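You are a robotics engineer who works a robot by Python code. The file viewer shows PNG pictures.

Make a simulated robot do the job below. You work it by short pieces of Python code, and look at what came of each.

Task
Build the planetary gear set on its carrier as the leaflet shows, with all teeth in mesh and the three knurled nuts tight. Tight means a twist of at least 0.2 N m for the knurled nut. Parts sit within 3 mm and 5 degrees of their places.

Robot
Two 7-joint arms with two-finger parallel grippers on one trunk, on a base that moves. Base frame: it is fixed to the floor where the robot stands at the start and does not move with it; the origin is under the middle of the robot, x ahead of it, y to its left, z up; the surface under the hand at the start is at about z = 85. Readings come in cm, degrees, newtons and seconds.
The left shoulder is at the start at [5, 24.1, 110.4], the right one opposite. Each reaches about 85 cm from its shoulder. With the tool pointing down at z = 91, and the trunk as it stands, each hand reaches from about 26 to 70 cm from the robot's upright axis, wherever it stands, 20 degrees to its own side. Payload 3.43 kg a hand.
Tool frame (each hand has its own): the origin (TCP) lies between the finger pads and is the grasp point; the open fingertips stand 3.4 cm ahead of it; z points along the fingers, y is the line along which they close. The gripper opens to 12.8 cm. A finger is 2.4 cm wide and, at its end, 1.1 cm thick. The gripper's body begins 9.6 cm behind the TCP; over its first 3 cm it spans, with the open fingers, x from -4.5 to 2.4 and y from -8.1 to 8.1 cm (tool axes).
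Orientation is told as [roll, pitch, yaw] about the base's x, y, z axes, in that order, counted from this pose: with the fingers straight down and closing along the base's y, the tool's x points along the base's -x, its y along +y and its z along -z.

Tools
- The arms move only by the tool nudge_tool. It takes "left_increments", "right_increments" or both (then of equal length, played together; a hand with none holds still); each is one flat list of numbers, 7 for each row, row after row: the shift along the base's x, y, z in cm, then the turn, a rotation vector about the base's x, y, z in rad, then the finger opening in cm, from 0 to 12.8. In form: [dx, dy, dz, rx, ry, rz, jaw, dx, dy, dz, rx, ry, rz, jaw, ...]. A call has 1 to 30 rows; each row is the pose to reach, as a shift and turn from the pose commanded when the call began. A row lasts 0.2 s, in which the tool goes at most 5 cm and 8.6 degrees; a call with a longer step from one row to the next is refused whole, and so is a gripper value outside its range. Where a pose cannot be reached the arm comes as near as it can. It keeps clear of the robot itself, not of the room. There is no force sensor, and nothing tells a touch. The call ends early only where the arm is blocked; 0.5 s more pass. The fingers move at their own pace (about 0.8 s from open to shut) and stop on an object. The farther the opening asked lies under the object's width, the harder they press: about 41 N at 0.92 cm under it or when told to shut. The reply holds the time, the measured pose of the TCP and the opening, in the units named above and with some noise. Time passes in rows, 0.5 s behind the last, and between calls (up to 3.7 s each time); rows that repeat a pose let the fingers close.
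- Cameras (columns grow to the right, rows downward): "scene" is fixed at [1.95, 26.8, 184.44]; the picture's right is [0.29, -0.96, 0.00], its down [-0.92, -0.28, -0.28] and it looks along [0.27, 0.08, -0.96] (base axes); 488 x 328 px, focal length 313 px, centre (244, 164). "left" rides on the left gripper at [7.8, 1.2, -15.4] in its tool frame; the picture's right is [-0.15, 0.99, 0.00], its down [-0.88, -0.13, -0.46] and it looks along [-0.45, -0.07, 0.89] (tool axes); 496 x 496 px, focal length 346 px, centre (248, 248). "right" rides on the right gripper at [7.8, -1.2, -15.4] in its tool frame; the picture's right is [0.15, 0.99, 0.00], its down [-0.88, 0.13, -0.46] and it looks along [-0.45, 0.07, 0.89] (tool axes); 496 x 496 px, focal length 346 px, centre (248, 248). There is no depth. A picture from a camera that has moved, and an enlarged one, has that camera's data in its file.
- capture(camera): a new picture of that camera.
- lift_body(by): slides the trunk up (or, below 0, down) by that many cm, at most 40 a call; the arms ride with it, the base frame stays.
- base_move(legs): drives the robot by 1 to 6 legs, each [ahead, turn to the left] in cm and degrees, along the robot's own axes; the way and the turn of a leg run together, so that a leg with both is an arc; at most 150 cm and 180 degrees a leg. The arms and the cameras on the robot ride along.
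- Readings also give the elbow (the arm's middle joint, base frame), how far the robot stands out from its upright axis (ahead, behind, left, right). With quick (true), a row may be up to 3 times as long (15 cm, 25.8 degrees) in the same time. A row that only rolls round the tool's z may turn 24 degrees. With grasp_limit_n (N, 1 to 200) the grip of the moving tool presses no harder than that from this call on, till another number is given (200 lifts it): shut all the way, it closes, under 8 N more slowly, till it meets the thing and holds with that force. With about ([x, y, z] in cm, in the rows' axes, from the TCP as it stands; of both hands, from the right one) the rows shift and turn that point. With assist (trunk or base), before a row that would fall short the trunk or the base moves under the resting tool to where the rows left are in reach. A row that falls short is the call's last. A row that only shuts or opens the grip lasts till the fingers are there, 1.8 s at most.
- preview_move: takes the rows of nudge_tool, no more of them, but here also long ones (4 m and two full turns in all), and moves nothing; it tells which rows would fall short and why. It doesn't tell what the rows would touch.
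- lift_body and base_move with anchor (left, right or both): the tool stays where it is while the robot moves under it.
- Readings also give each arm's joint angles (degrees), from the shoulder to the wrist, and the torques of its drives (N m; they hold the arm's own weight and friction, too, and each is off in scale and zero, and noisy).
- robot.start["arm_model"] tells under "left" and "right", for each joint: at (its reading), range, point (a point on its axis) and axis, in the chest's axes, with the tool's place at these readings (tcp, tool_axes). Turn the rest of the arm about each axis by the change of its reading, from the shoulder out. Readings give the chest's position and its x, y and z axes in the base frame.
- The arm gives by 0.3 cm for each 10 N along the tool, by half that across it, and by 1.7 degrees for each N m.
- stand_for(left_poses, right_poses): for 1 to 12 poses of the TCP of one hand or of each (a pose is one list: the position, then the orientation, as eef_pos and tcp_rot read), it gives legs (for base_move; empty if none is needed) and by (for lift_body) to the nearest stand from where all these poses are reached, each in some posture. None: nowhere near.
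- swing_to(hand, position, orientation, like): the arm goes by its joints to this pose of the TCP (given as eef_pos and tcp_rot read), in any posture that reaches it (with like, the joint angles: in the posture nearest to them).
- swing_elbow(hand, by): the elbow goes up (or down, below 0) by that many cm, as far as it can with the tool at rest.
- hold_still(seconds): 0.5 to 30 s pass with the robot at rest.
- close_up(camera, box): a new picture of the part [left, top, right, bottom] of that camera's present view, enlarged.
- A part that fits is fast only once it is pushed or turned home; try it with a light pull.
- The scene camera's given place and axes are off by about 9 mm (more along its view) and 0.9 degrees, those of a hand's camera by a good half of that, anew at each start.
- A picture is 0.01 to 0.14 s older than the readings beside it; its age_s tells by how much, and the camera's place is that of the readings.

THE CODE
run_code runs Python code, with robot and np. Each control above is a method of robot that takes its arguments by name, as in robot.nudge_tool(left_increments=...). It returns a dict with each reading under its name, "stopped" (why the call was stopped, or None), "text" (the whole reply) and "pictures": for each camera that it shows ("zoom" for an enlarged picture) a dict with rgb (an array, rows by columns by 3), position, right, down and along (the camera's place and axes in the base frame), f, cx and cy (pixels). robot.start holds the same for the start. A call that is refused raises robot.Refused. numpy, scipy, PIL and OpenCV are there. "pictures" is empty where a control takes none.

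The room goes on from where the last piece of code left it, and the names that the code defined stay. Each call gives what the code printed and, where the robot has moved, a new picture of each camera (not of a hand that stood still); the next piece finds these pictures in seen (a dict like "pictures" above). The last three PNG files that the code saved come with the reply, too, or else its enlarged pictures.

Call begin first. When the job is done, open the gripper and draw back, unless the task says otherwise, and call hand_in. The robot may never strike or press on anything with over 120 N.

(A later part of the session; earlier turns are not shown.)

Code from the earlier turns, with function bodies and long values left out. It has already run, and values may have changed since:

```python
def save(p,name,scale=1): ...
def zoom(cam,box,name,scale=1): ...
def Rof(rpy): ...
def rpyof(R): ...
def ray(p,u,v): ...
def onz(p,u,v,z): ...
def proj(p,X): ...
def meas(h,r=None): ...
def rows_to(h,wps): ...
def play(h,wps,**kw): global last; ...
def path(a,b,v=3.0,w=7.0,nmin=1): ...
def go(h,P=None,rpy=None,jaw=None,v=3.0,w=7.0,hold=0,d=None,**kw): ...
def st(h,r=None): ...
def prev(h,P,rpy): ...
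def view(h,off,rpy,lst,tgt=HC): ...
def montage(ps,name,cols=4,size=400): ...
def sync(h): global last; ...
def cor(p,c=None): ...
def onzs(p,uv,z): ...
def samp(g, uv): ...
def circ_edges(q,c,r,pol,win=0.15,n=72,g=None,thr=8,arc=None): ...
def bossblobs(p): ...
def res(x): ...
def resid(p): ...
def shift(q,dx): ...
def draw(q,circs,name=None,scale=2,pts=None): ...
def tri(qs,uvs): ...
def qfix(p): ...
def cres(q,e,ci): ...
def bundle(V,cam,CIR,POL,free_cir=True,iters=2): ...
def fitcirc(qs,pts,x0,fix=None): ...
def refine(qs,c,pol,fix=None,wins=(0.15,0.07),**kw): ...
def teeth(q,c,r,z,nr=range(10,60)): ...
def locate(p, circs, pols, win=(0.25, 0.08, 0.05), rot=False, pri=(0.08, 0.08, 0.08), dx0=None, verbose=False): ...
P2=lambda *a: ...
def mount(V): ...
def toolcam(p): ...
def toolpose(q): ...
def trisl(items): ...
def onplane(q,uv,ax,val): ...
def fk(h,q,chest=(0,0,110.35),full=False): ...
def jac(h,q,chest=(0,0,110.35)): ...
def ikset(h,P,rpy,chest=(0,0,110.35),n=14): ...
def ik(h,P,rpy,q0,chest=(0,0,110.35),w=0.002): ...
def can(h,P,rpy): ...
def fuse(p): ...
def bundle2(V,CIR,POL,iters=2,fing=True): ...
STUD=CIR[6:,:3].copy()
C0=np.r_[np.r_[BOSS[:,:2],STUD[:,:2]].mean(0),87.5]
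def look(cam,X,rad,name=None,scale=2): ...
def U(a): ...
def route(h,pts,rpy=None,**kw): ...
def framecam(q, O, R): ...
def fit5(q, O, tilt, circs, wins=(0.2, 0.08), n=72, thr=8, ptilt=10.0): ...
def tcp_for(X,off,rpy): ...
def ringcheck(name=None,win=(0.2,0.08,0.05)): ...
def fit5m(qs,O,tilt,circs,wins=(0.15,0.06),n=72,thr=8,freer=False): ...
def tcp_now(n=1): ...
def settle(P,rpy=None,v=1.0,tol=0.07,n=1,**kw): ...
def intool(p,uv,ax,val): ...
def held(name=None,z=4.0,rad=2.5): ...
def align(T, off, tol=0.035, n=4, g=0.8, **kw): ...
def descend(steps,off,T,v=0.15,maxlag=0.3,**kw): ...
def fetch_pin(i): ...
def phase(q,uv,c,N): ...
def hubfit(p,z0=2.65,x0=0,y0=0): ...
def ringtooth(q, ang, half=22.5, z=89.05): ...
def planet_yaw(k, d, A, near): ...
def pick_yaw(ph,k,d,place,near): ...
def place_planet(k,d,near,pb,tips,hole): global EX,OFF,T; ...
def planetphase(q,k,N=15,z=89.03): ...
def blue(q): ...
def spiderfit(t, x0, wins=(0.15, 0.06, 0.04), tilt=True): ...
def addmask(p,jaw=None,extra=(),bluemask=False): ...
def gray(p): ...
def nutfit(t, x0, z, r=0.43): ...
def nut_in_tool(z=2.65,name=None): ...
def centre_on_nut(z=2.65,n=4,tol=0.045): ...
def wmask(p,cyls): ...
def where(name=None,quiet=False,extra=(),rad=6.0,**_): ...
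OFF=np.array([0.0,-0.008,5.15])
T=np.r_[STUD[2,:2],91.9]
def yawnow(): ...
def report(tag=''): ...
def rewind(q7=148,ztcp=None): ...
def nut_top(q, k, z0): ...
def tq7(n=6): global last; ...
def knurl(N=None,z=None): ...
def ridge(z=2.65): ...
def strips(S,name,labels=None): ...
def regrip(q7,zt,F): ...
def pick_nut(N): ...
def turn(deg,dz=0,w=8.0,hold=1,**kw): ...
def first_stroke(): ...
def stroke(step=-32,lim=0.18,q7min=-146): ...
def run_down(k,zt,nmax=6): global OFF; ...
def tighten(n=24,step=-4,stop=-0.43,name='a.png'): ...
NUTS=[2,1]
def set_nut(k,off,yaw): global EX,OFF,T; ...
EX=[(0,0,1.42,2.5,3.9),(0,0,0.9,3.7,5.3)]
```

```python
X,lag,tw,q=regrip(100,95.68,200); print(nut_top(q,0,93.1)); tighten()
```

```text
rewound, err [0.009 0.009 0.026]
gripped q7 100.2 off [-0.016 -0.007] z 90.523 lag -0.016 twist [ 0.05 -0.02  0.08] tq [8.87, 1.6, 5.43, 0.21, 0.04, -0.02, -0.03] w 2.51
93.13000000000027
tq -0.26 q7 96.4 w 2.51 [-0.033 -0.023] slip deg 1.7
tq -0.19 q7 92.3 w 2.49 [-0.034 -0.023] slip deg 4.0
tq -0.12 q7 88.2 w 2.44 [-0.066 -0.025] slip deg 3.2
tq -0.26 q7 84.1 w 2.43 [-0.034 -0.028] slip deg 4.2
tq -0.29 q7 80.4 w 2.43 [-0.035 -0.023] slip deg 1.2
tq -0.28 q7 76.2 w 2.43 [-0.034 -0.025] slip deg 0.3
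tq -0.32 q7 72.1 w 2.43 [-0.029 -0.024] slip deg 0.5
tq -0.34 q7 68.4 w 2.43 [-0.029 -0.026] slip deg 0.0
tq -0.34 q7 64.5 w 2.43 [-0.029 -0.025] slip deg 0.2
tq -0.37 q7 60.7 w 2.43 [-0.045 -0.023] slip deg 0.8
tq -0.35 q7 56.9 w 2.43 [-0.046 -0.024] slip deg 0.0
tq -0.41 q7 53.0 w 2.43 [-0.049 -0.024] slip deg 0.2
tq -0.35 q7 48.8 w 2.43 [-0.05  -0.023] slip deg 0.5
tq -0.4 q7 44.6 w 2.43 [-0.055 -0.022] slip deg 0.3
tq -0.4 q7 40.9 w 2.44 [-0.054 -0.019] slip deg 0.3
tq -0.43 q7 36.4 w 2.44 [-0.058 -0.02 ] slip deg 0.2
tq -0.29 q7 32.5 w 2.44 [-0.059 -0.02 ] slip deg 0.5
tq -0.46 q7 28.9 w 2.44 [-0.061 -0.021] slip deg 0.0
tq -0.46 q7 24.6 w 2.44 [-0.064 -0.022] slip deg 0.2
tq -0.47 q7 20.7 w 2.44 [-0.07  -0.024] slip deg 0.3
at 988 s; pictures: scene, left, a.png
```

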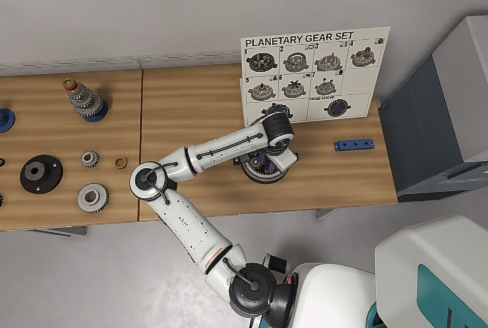

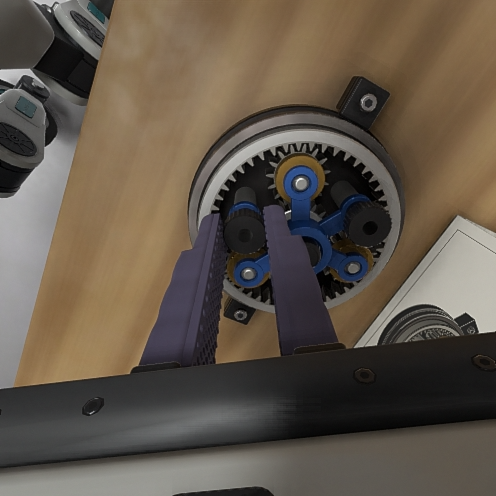

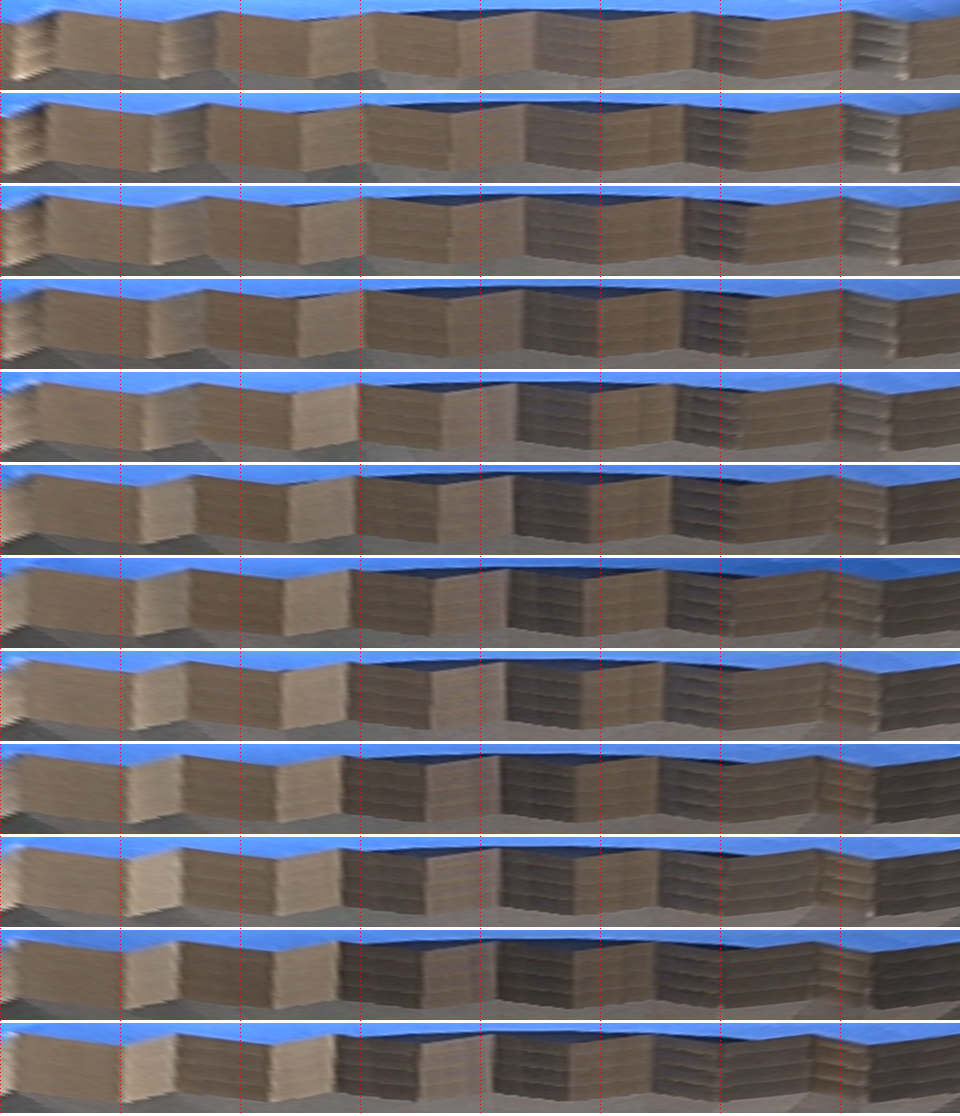

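```python
go('left',jaw=3.3,hold=4); go('left',d=[0,0,4.5],v=1); NUTS=[2,1,0]
st('left')
go('left',[35,29.5,103],[0,0,0],jaw=12.8)
q,Pt,Rt=where('a.png')
print([round(nut_top(q,k,93.1),2) for k in range(3)])
_=look('left',C0+[0,0,3],9,'b.png')
```

```text
left t 991.5 pos [ 31.72  27.91 100.05] rot [-0.2, 0.0, -35.0] err [ 0.041 -0.281 -0.139] [-0.16  0.11 -0.  ] w 3.33 q [81.7, 62.5, -67.0, 118.6, 94.3, -105.5, 21.0]
locate [ 0.045 -0.036  0.033] [0.001 0.008 0.005] [36, 36, 36, 36] 0.25
true tcp [ 35.009  29.127 103.019] -cmd [ 0.009 -0.373  0.019] rpy [-0.09  0.13  0.27] q7 50.9
[np.float64(93.19), np.float64(93.11), np.float64(93.15)]
at 993 s; pictures: scene, left, a.png, b.png
```

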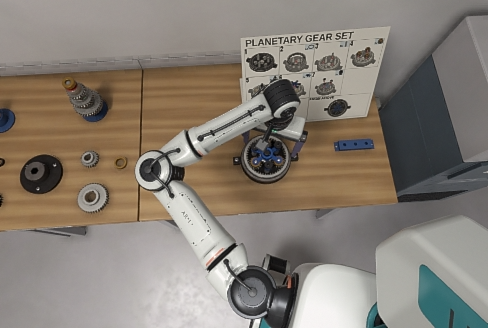

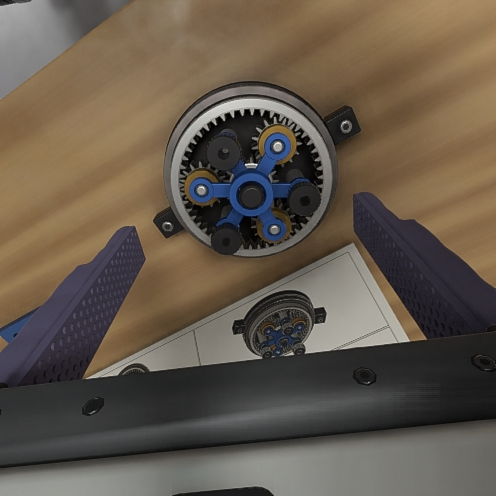

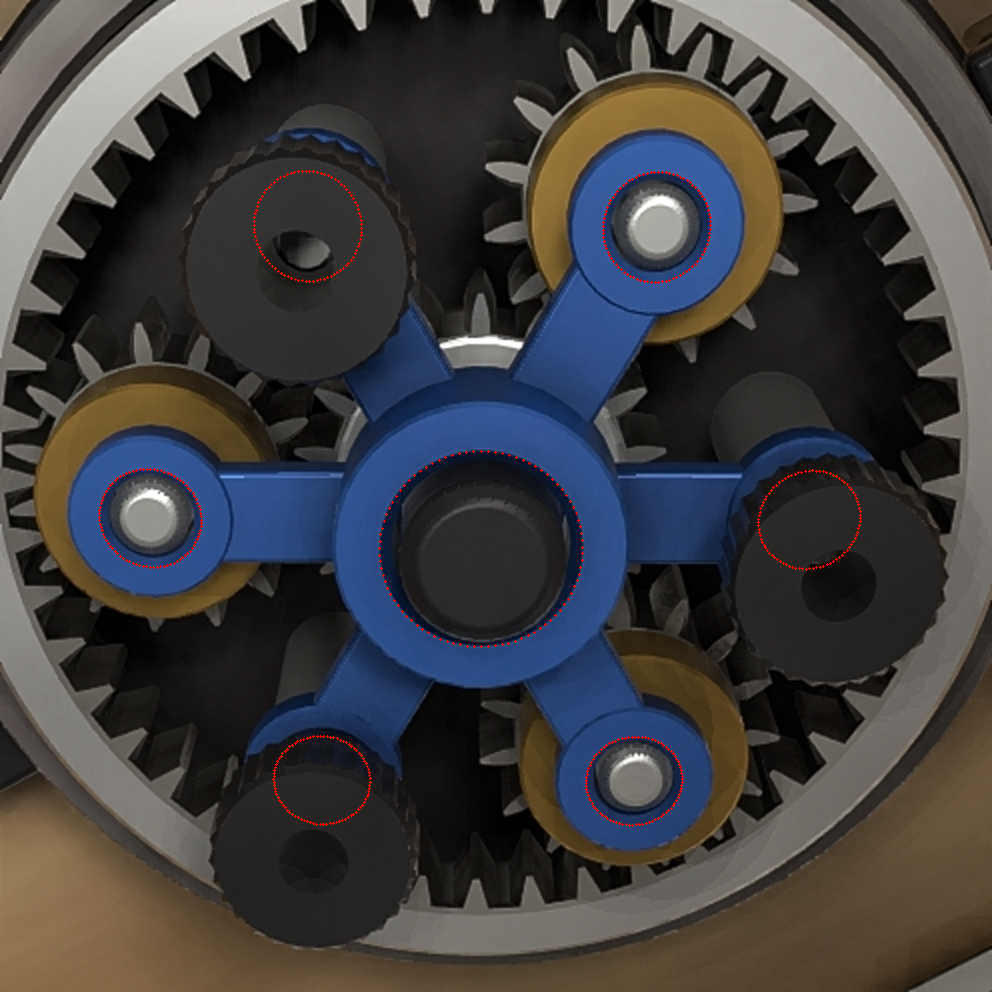

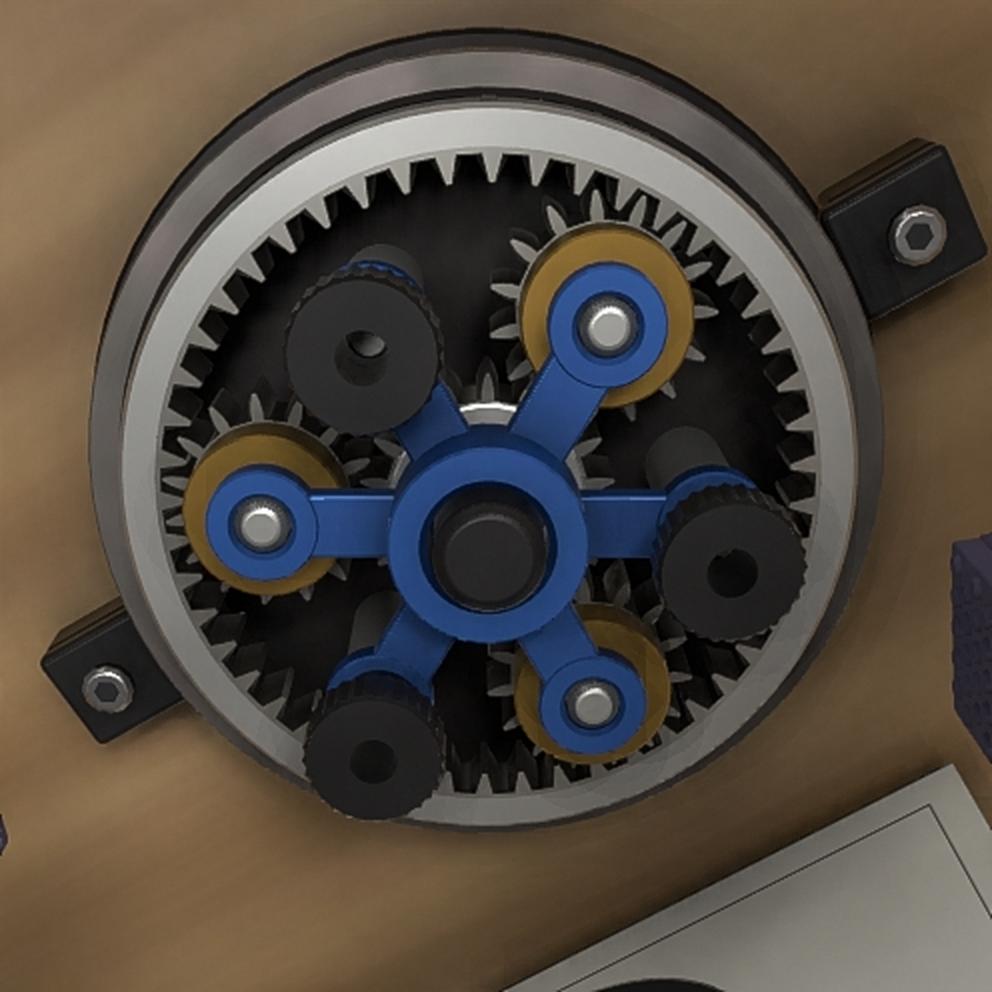

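```python
def recheck(k,n=8):
    global T,NUTS
    T=np.r_[STUD[k,:2],91]; NUTS=[2,1,0]
    go('left',[STUD[k,0],STUD[k,1]+0.25,100],[0,0,30],jaw=3.25,hold=3)
    for z in (100,97.3):
        for i in range(3):
            q,Pt,Rt=where(quiet=True,extra=EX); e=np.r_[T[:2],z-OFF[2]]-(Pt+Rt@OFF)
            print(z,'err',e.round(3))
            if np.linalg.norm(e[:2])<0.06 and abs(e[2])<0.1: break
            go('left',d=e*[0.7,0.7,1],hold=3,v=1)
    NUTS=[j for j in (2,1,0) if j!=k]
    held('b.png')
recheck(2); st('left')
```

```text
100 err [-0.016 -0.164  0.017]
100 err [-0.05  -0.077  0.017]
100 err [ 0.04  -0.035 -0.075]
97.3 err [ 0.04  -0.035 -2.775]
97.3 err [-0.035  0.174  0.076]
97.3 err [-0.001  0.091 -0.049]
left t 999.6 pos [38.69 26.99 97.08] rot [0.2, 0.0, 29.8] err [ 0.016 -0.196 -0.206] [ 0.17  0.1  -0.2 ] w 3.29 q [84.4, 53.7, -75.3, 103.4, 89.1, -100.8, 79.1]
at 1000 s; pictures: scene, left, b.png
```

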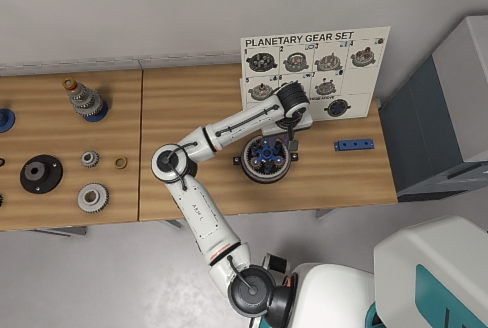

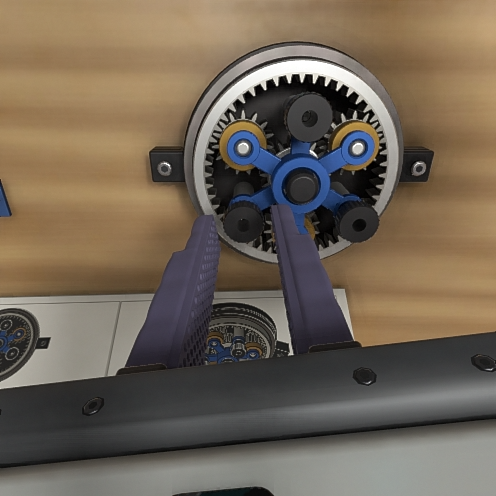

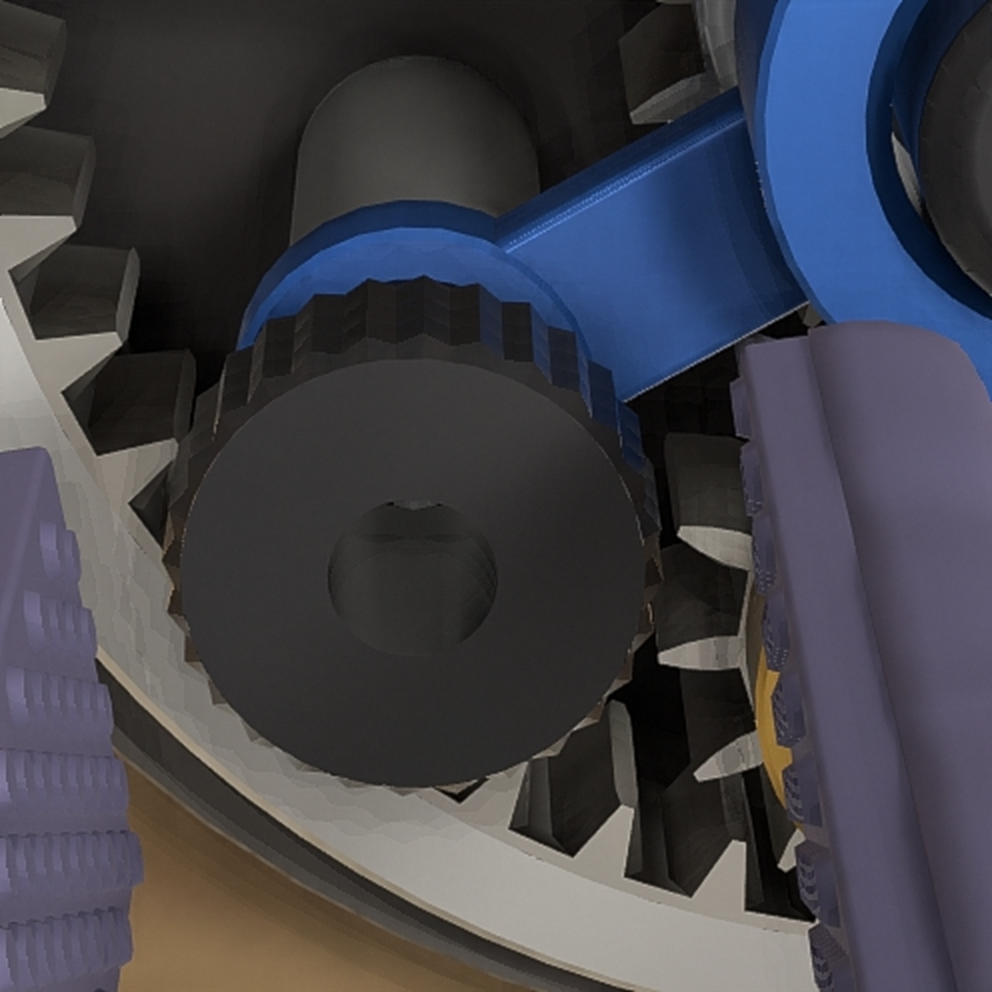

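```python
go('left',d=[0,0,-1.5],v=0.5,hold=2)
X,lag,tw,q=regrip(80,95.68,200); print(nut_top(q,2,93.1)); tighten(n=8,stop=-0.40)
```

```text
rewound, err [ 0.005 -0.03  -0.013]
gripped q7 80.0 off [ 0.014 -0.   ] z 90.553 lag -0.067 twist [ 0.04  0.08 -0.05] tq [10.73, 1.43, 5.6, -0.02, -0.03, -0.37, 0.02] w 2.46
93.17000000000029
tq -0.15 q7 76.4 w 2.47 [-0.02  -0.018] slip deg 2.5
tq -0.18 q7 72.0 w 2.49 [ 0.015 -0.019] slip deg 4.3
tq -0.31 q7 68.5 w 2.48 [-0.035 -0.017] slip deg 3.7
tq -0.39 q7 65.1 w 2.49 [-0.042 -0.015] slip deg 2.2
tq -0.42 q7 60.8 w 2.49 [-0.053 -0.018] slip deg 0.5
tq -0.41 q7 56.6 w 2.49 [-0.049 -0.018] slip deg 0.5
at 1009 s; pictures: scene, left, a.png
```

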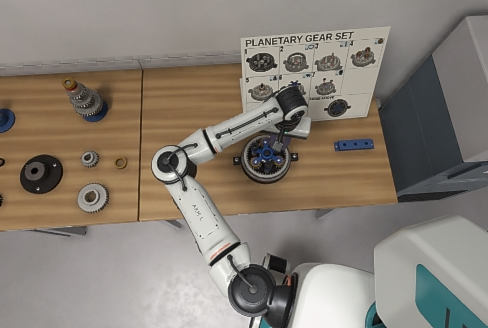

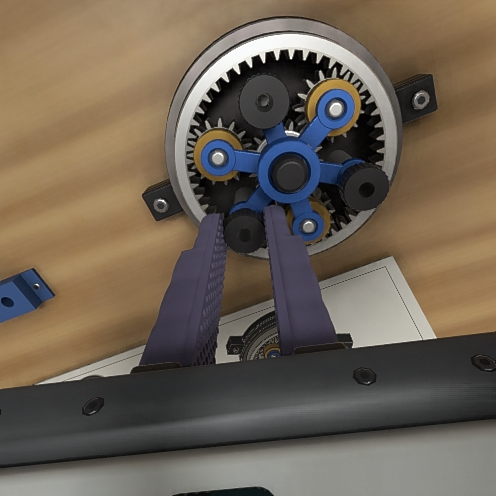

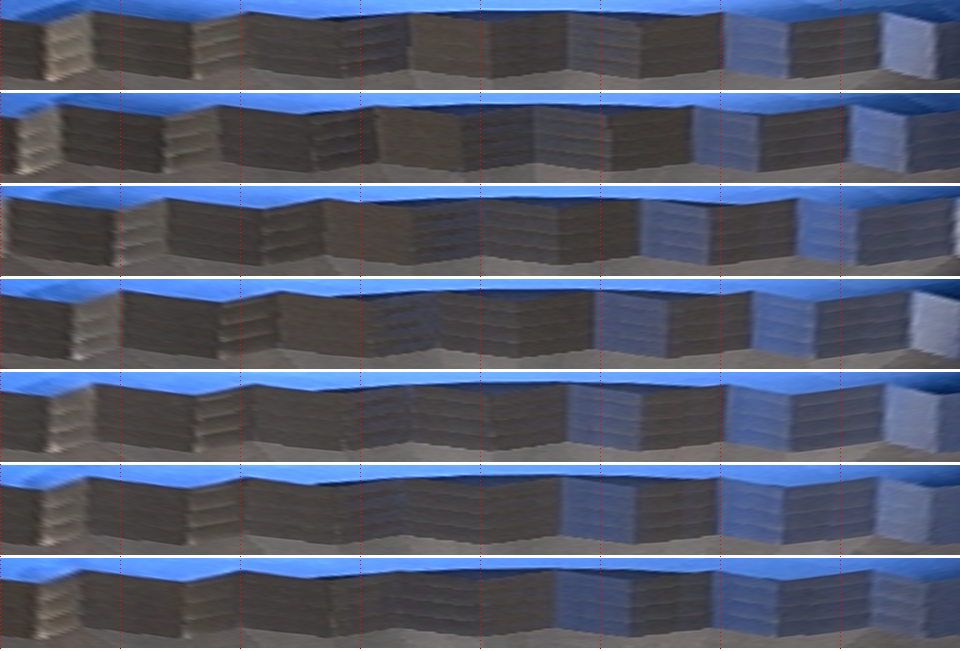

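```python
go('left',jaw=3.3,hold=4); go('left',d=[0,0,4.5],v=1); NUTS=[2,1,0]
recheck(1); st('left')
```

```text
100 err [-0.006 -0.178 -0.02 ]
100 err [ 0.015 -0.063  0.068]
100 err [-0.04   0.032 -0.021]
97.3 err [-0.04   0.032 -2.721]
97.3 err [-0.024 -0.032  0.064]
left t 1017.0 pos [36.18 33.66 97.31] rot [0.0, 0.2, 29.8] err [ 0.07  -0.031 -0.016] [-0.1   0.17 -0.2 ] w 3.37 q [81.4, 65.5, -72.4, 107.0, 89.7, -100.3, 70.8]
at 1017 s; pictures: scene, left, b.png
```

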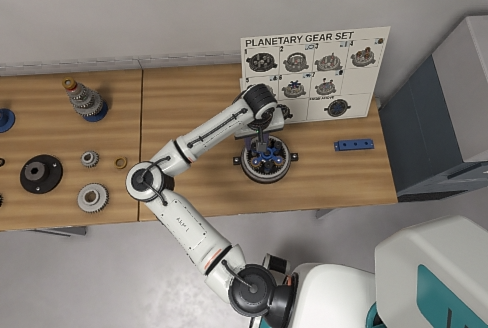

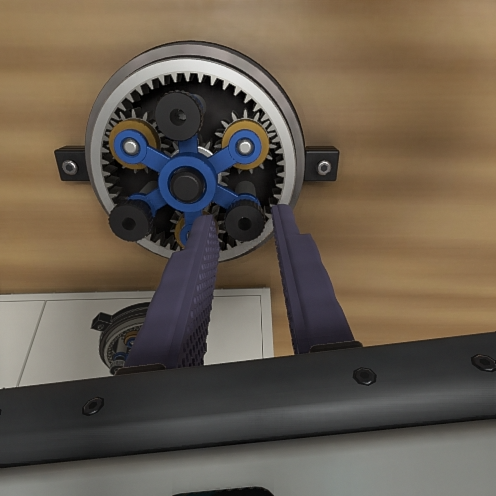

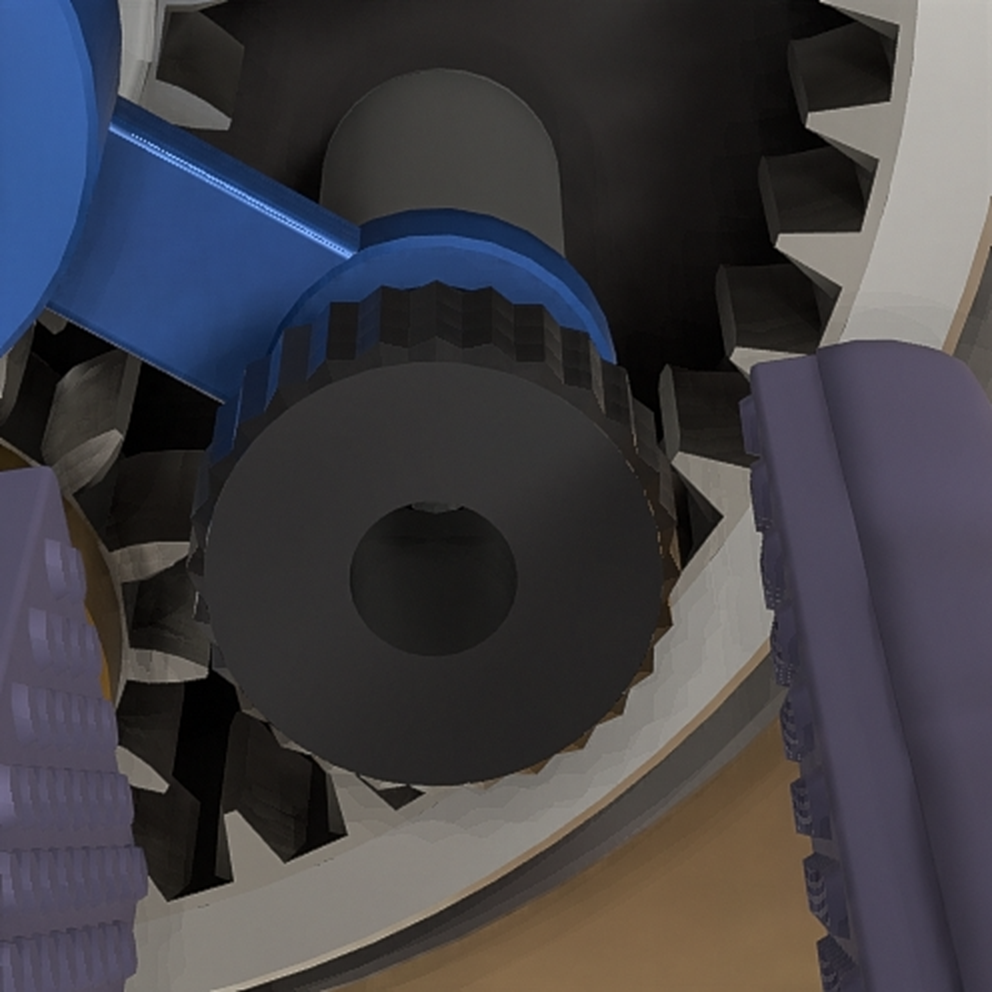

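```python
go('left',d=[0,0,-1.6],v=0.5,hold=2)
X,lag,tw,q=regrip(75,95.68,200); print(nut_top(q,1,93.1)); tighten(n=8,stop=-0.40)
```

```text
rewound, err [-0.017 -0.023 -0.011]
gripped q7 74.7 off [0.015 0.017] z 90.538 lag -0.076 twist [-0.24  0.14 -0.06] tq [9.38, 1.54, 5.56, -0.1, -0.01, -0.1, 0.0] w 2.5
93.12000000000026
tq -0.35 q7 71.7 w 2.51 [ 0.016 -0.015] slip deg 2.3
tq -0.29 q7 67.1 w 2.51 [ 0.017 -0.016] slip deg 4.0
tq -0.19 q7 63.1 w 2.46 [ 0.01  -0.017] slip deg 4.0
tq -0.1 q7 58.9 w 2.45 [-0.006 -0.019] slip deg 4.2
tq -0.25 q7 55.7 w 2.45 [-0.024 -0.015] slip deg 3.5
tq -0.32 q7 51.6 w 2.44 [ 0.041 -0.018] slip deg 4.2
tq -0.39 q7 48.0 w 2.45 [ 0.034 -0.02 ] slip deg 1.2
tq -0.49 q7 43.8 w 2.45 [ 0.04  -0.017] slip deg 0.7
at 1030 s; pictures: scene, left, a.png
```

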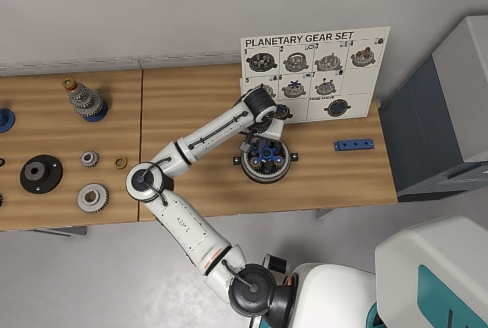

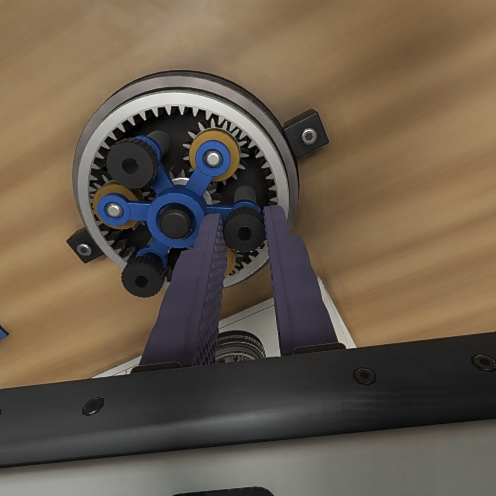

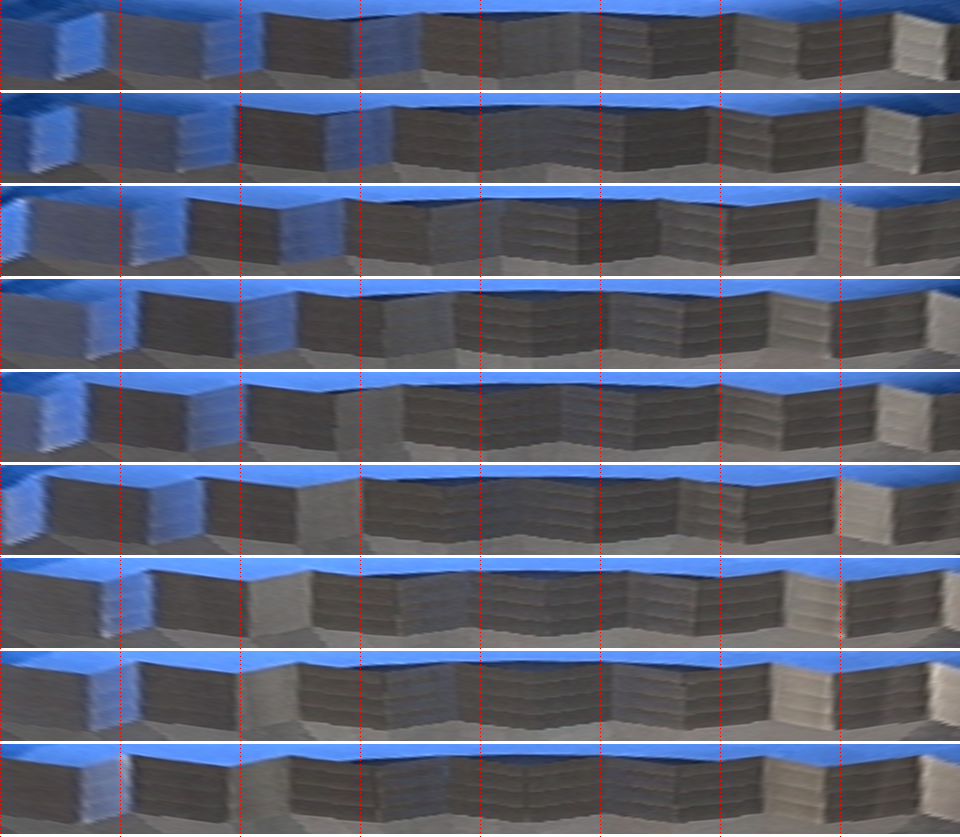

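```python
go('left',jaw=3.3,hold=4); go('left',d=[0,0,4.5],v=1); NUTS=[2,1,0]
go('left',[35,29.5,104],[0,0,30],jaw=12.8)
q,Pt,Rt=where()
print([round(nut_top(q,k,93.1),2) for k in range(3)])
_=look('left',C0+[0,0,3],8.5,'a.png')
go('left',[27,40,108],[0,0,30],jaw=12.8)
st('left')
```

```text
locate [-0.016  0.027 -0.033] [-0.002  0.021  0.051] [36, 36, 36, 36] 0.27
true tcp [ 35.011  29.403 103.999] -cmd [ 0.011 -0.097 -0.001] rpy [ 0.21  0.13 30.36] q7 80.7
[np.float64(93.1), np.float64(93.12), np.float64(93.19)]
left t 1035.6 pos [ 27.28  40.01 107.82] rot [-0.1, 0.0, 30.1] err [ 0.28  0.01 -0.18] [-0.09 -0.05  0.1 ] w 12.82 q [94.5, 81.8, -66.6, 115.2, 103.3, -114.5, 66.4]
at 1036 s; pictures: scene, left, a.png
```

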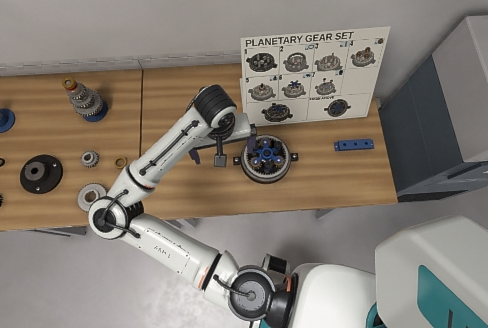

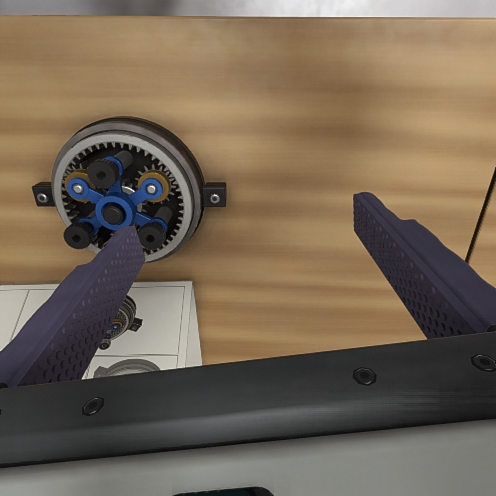

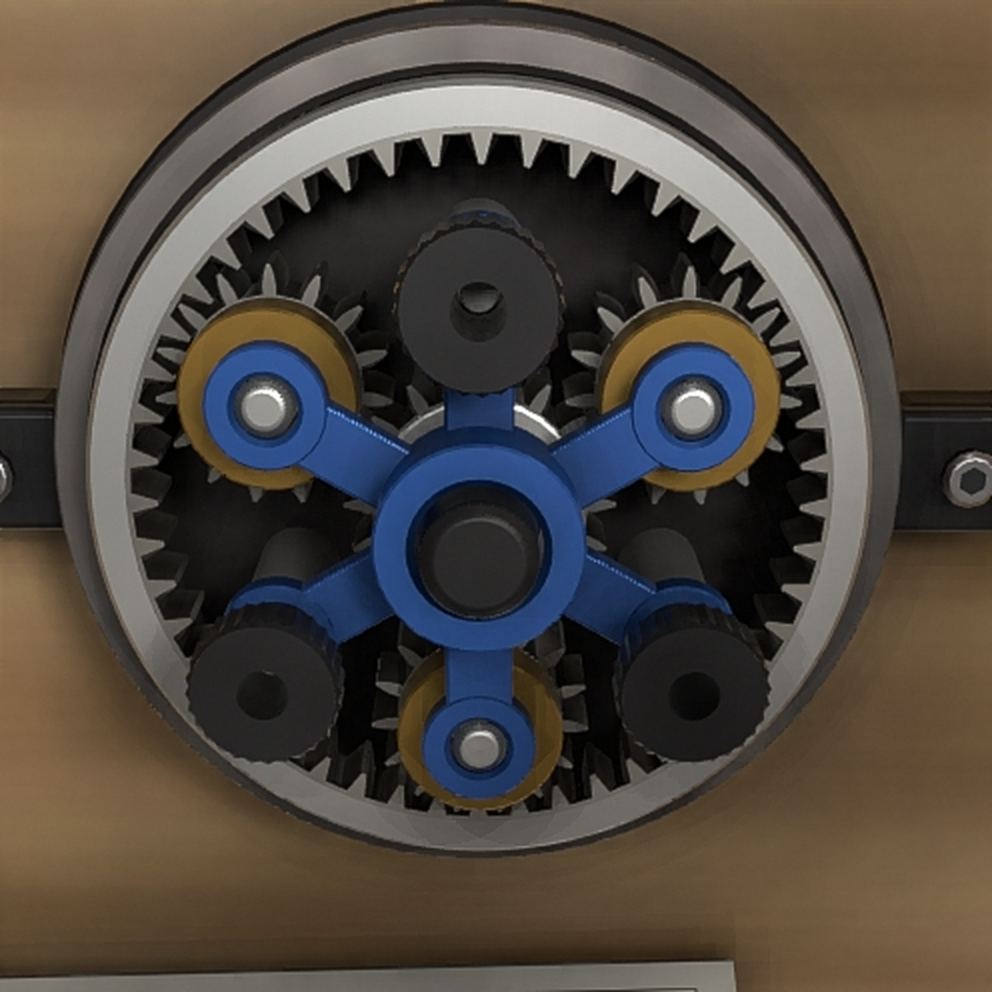

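```python
from PIL import Image
a=np.asarray(robot.start['pictures']['scene']['rgb']).astype('uint8'); b=np.asarray(robot.capture(camera='scene')['pictures']['scene']['rgb']).astype('uint8')
Image.fromarray(np.vstack([a,b])).resize((976,1312),Image.LANCZOS).save('a.png')
r=robot.close_up(camera='scene',box=[225,20,400,195]); Image.fromarray(np.asarray(r['pictures']['zoom']['rgb']).astype('uint8')).save('b.png')
r=robot.close_up(camera='left',box=[25,100,225,300]); Image.fromarray(np.asarray(r['pictures']['zoom']['rgb']).astype('uint8')).save('c.png')
```

```text
at 1036 s; pictures: a.png, b.png, c.png
```

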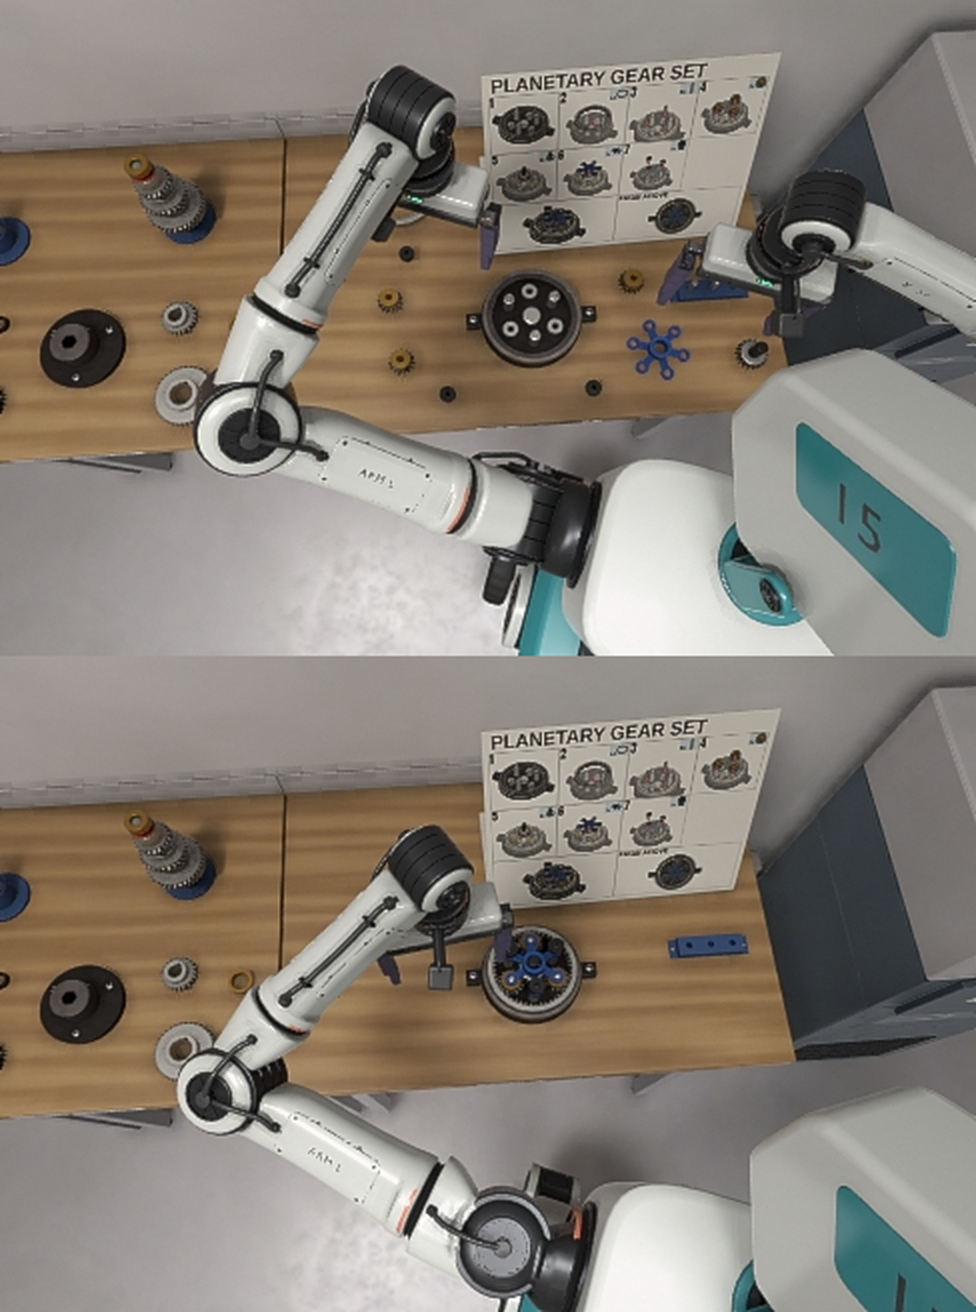

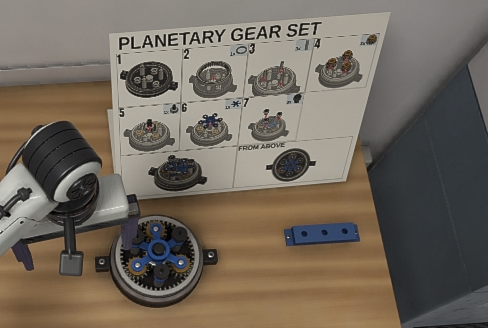

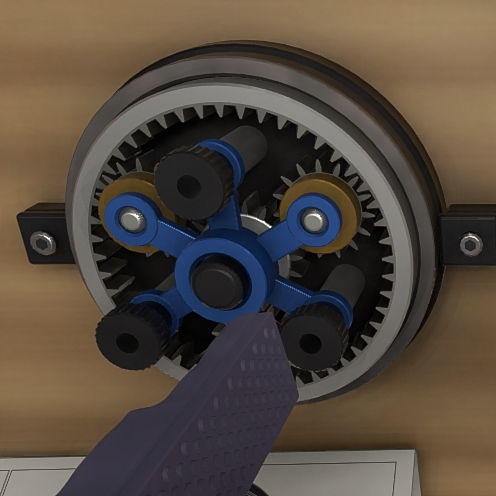

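```python
go('left',[24,46,111],[0,0,30],jaw=12.8,hold=3)
st('left'); st('right')
```

```text
!! None t: 1037.2
left_eef_pos: [25.04, 44.32, 109.92]
left_tcp_rot: [0.2, 0.1, 30.1]
left_gripper_width: 12.82
left_joint angles: [163.2, 86.8, -133.9, 112.3, 105.2, -115.6, 57.7]
left_joint torques: [5.91, -11.36, 5.39, -1.73, 0.02, -0.1, 0.0]
left_elbow: [0.44, 55.18, 120.12]
left hand out of reach, approached as far as the arm can: row 3 (row 3: joint 1, 6 at its end (1 is at the shoulder); short by 1.9 cm and 0.0 degrees)
right_eef_pos: [22.75, -27.76, 118.09]
right_tcp_rot: [-0.1, 0.0, -0.1]
right_gripper_width: 12.79
right_joint angles: [138.3, 63.7, -94.5, 118.3, -50.8, 112.7, -118.2]
right_joint torques: [7.16, -6.04, 4.05, -3.96, 0.01, 0.05, 0.06]
right_elbow: [8.23, -50.84, 128.84]
left joints allow a turn about the tool's z of: [230.0, -110.0]
trunk travel left (down, up): [-34.6, 5.5]
robot x, y, heading: [-6.5, -0.02, 0.0]
stands out: [37.2, 28.0, 61.0, 57.3]
chest position: [-6.97, -0.04, 117.33]
chest axes: [[1.0, 0.0, 0.0003], [0.0, 1.0, 0.0001], [-0.0003, -0.0001, 1.0]]
Traceback (most recent call last):
  File "code116", line 1, in <module>
    go('left',[24,46,111],[0,0,30],jaw=12.8,hold=3)
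    ~~^^^^^^^^^^^^^^^^^^^^^^^^^^^^^^^^^^^^^^^^^^^^^
  File "code5", line 36, in go
    return play(h,wps,**kw)
  File "code5", line 23, in play
    raise RuntimeError('stopped')
RuntimeError: stopped
at 1037 s; pictures: scene, left
```

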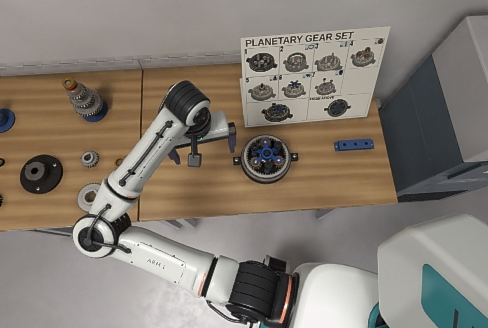

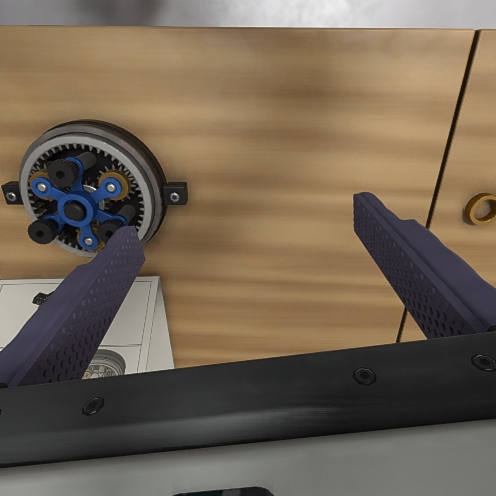

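Request:
hand_in()

```text
Handed in.
```

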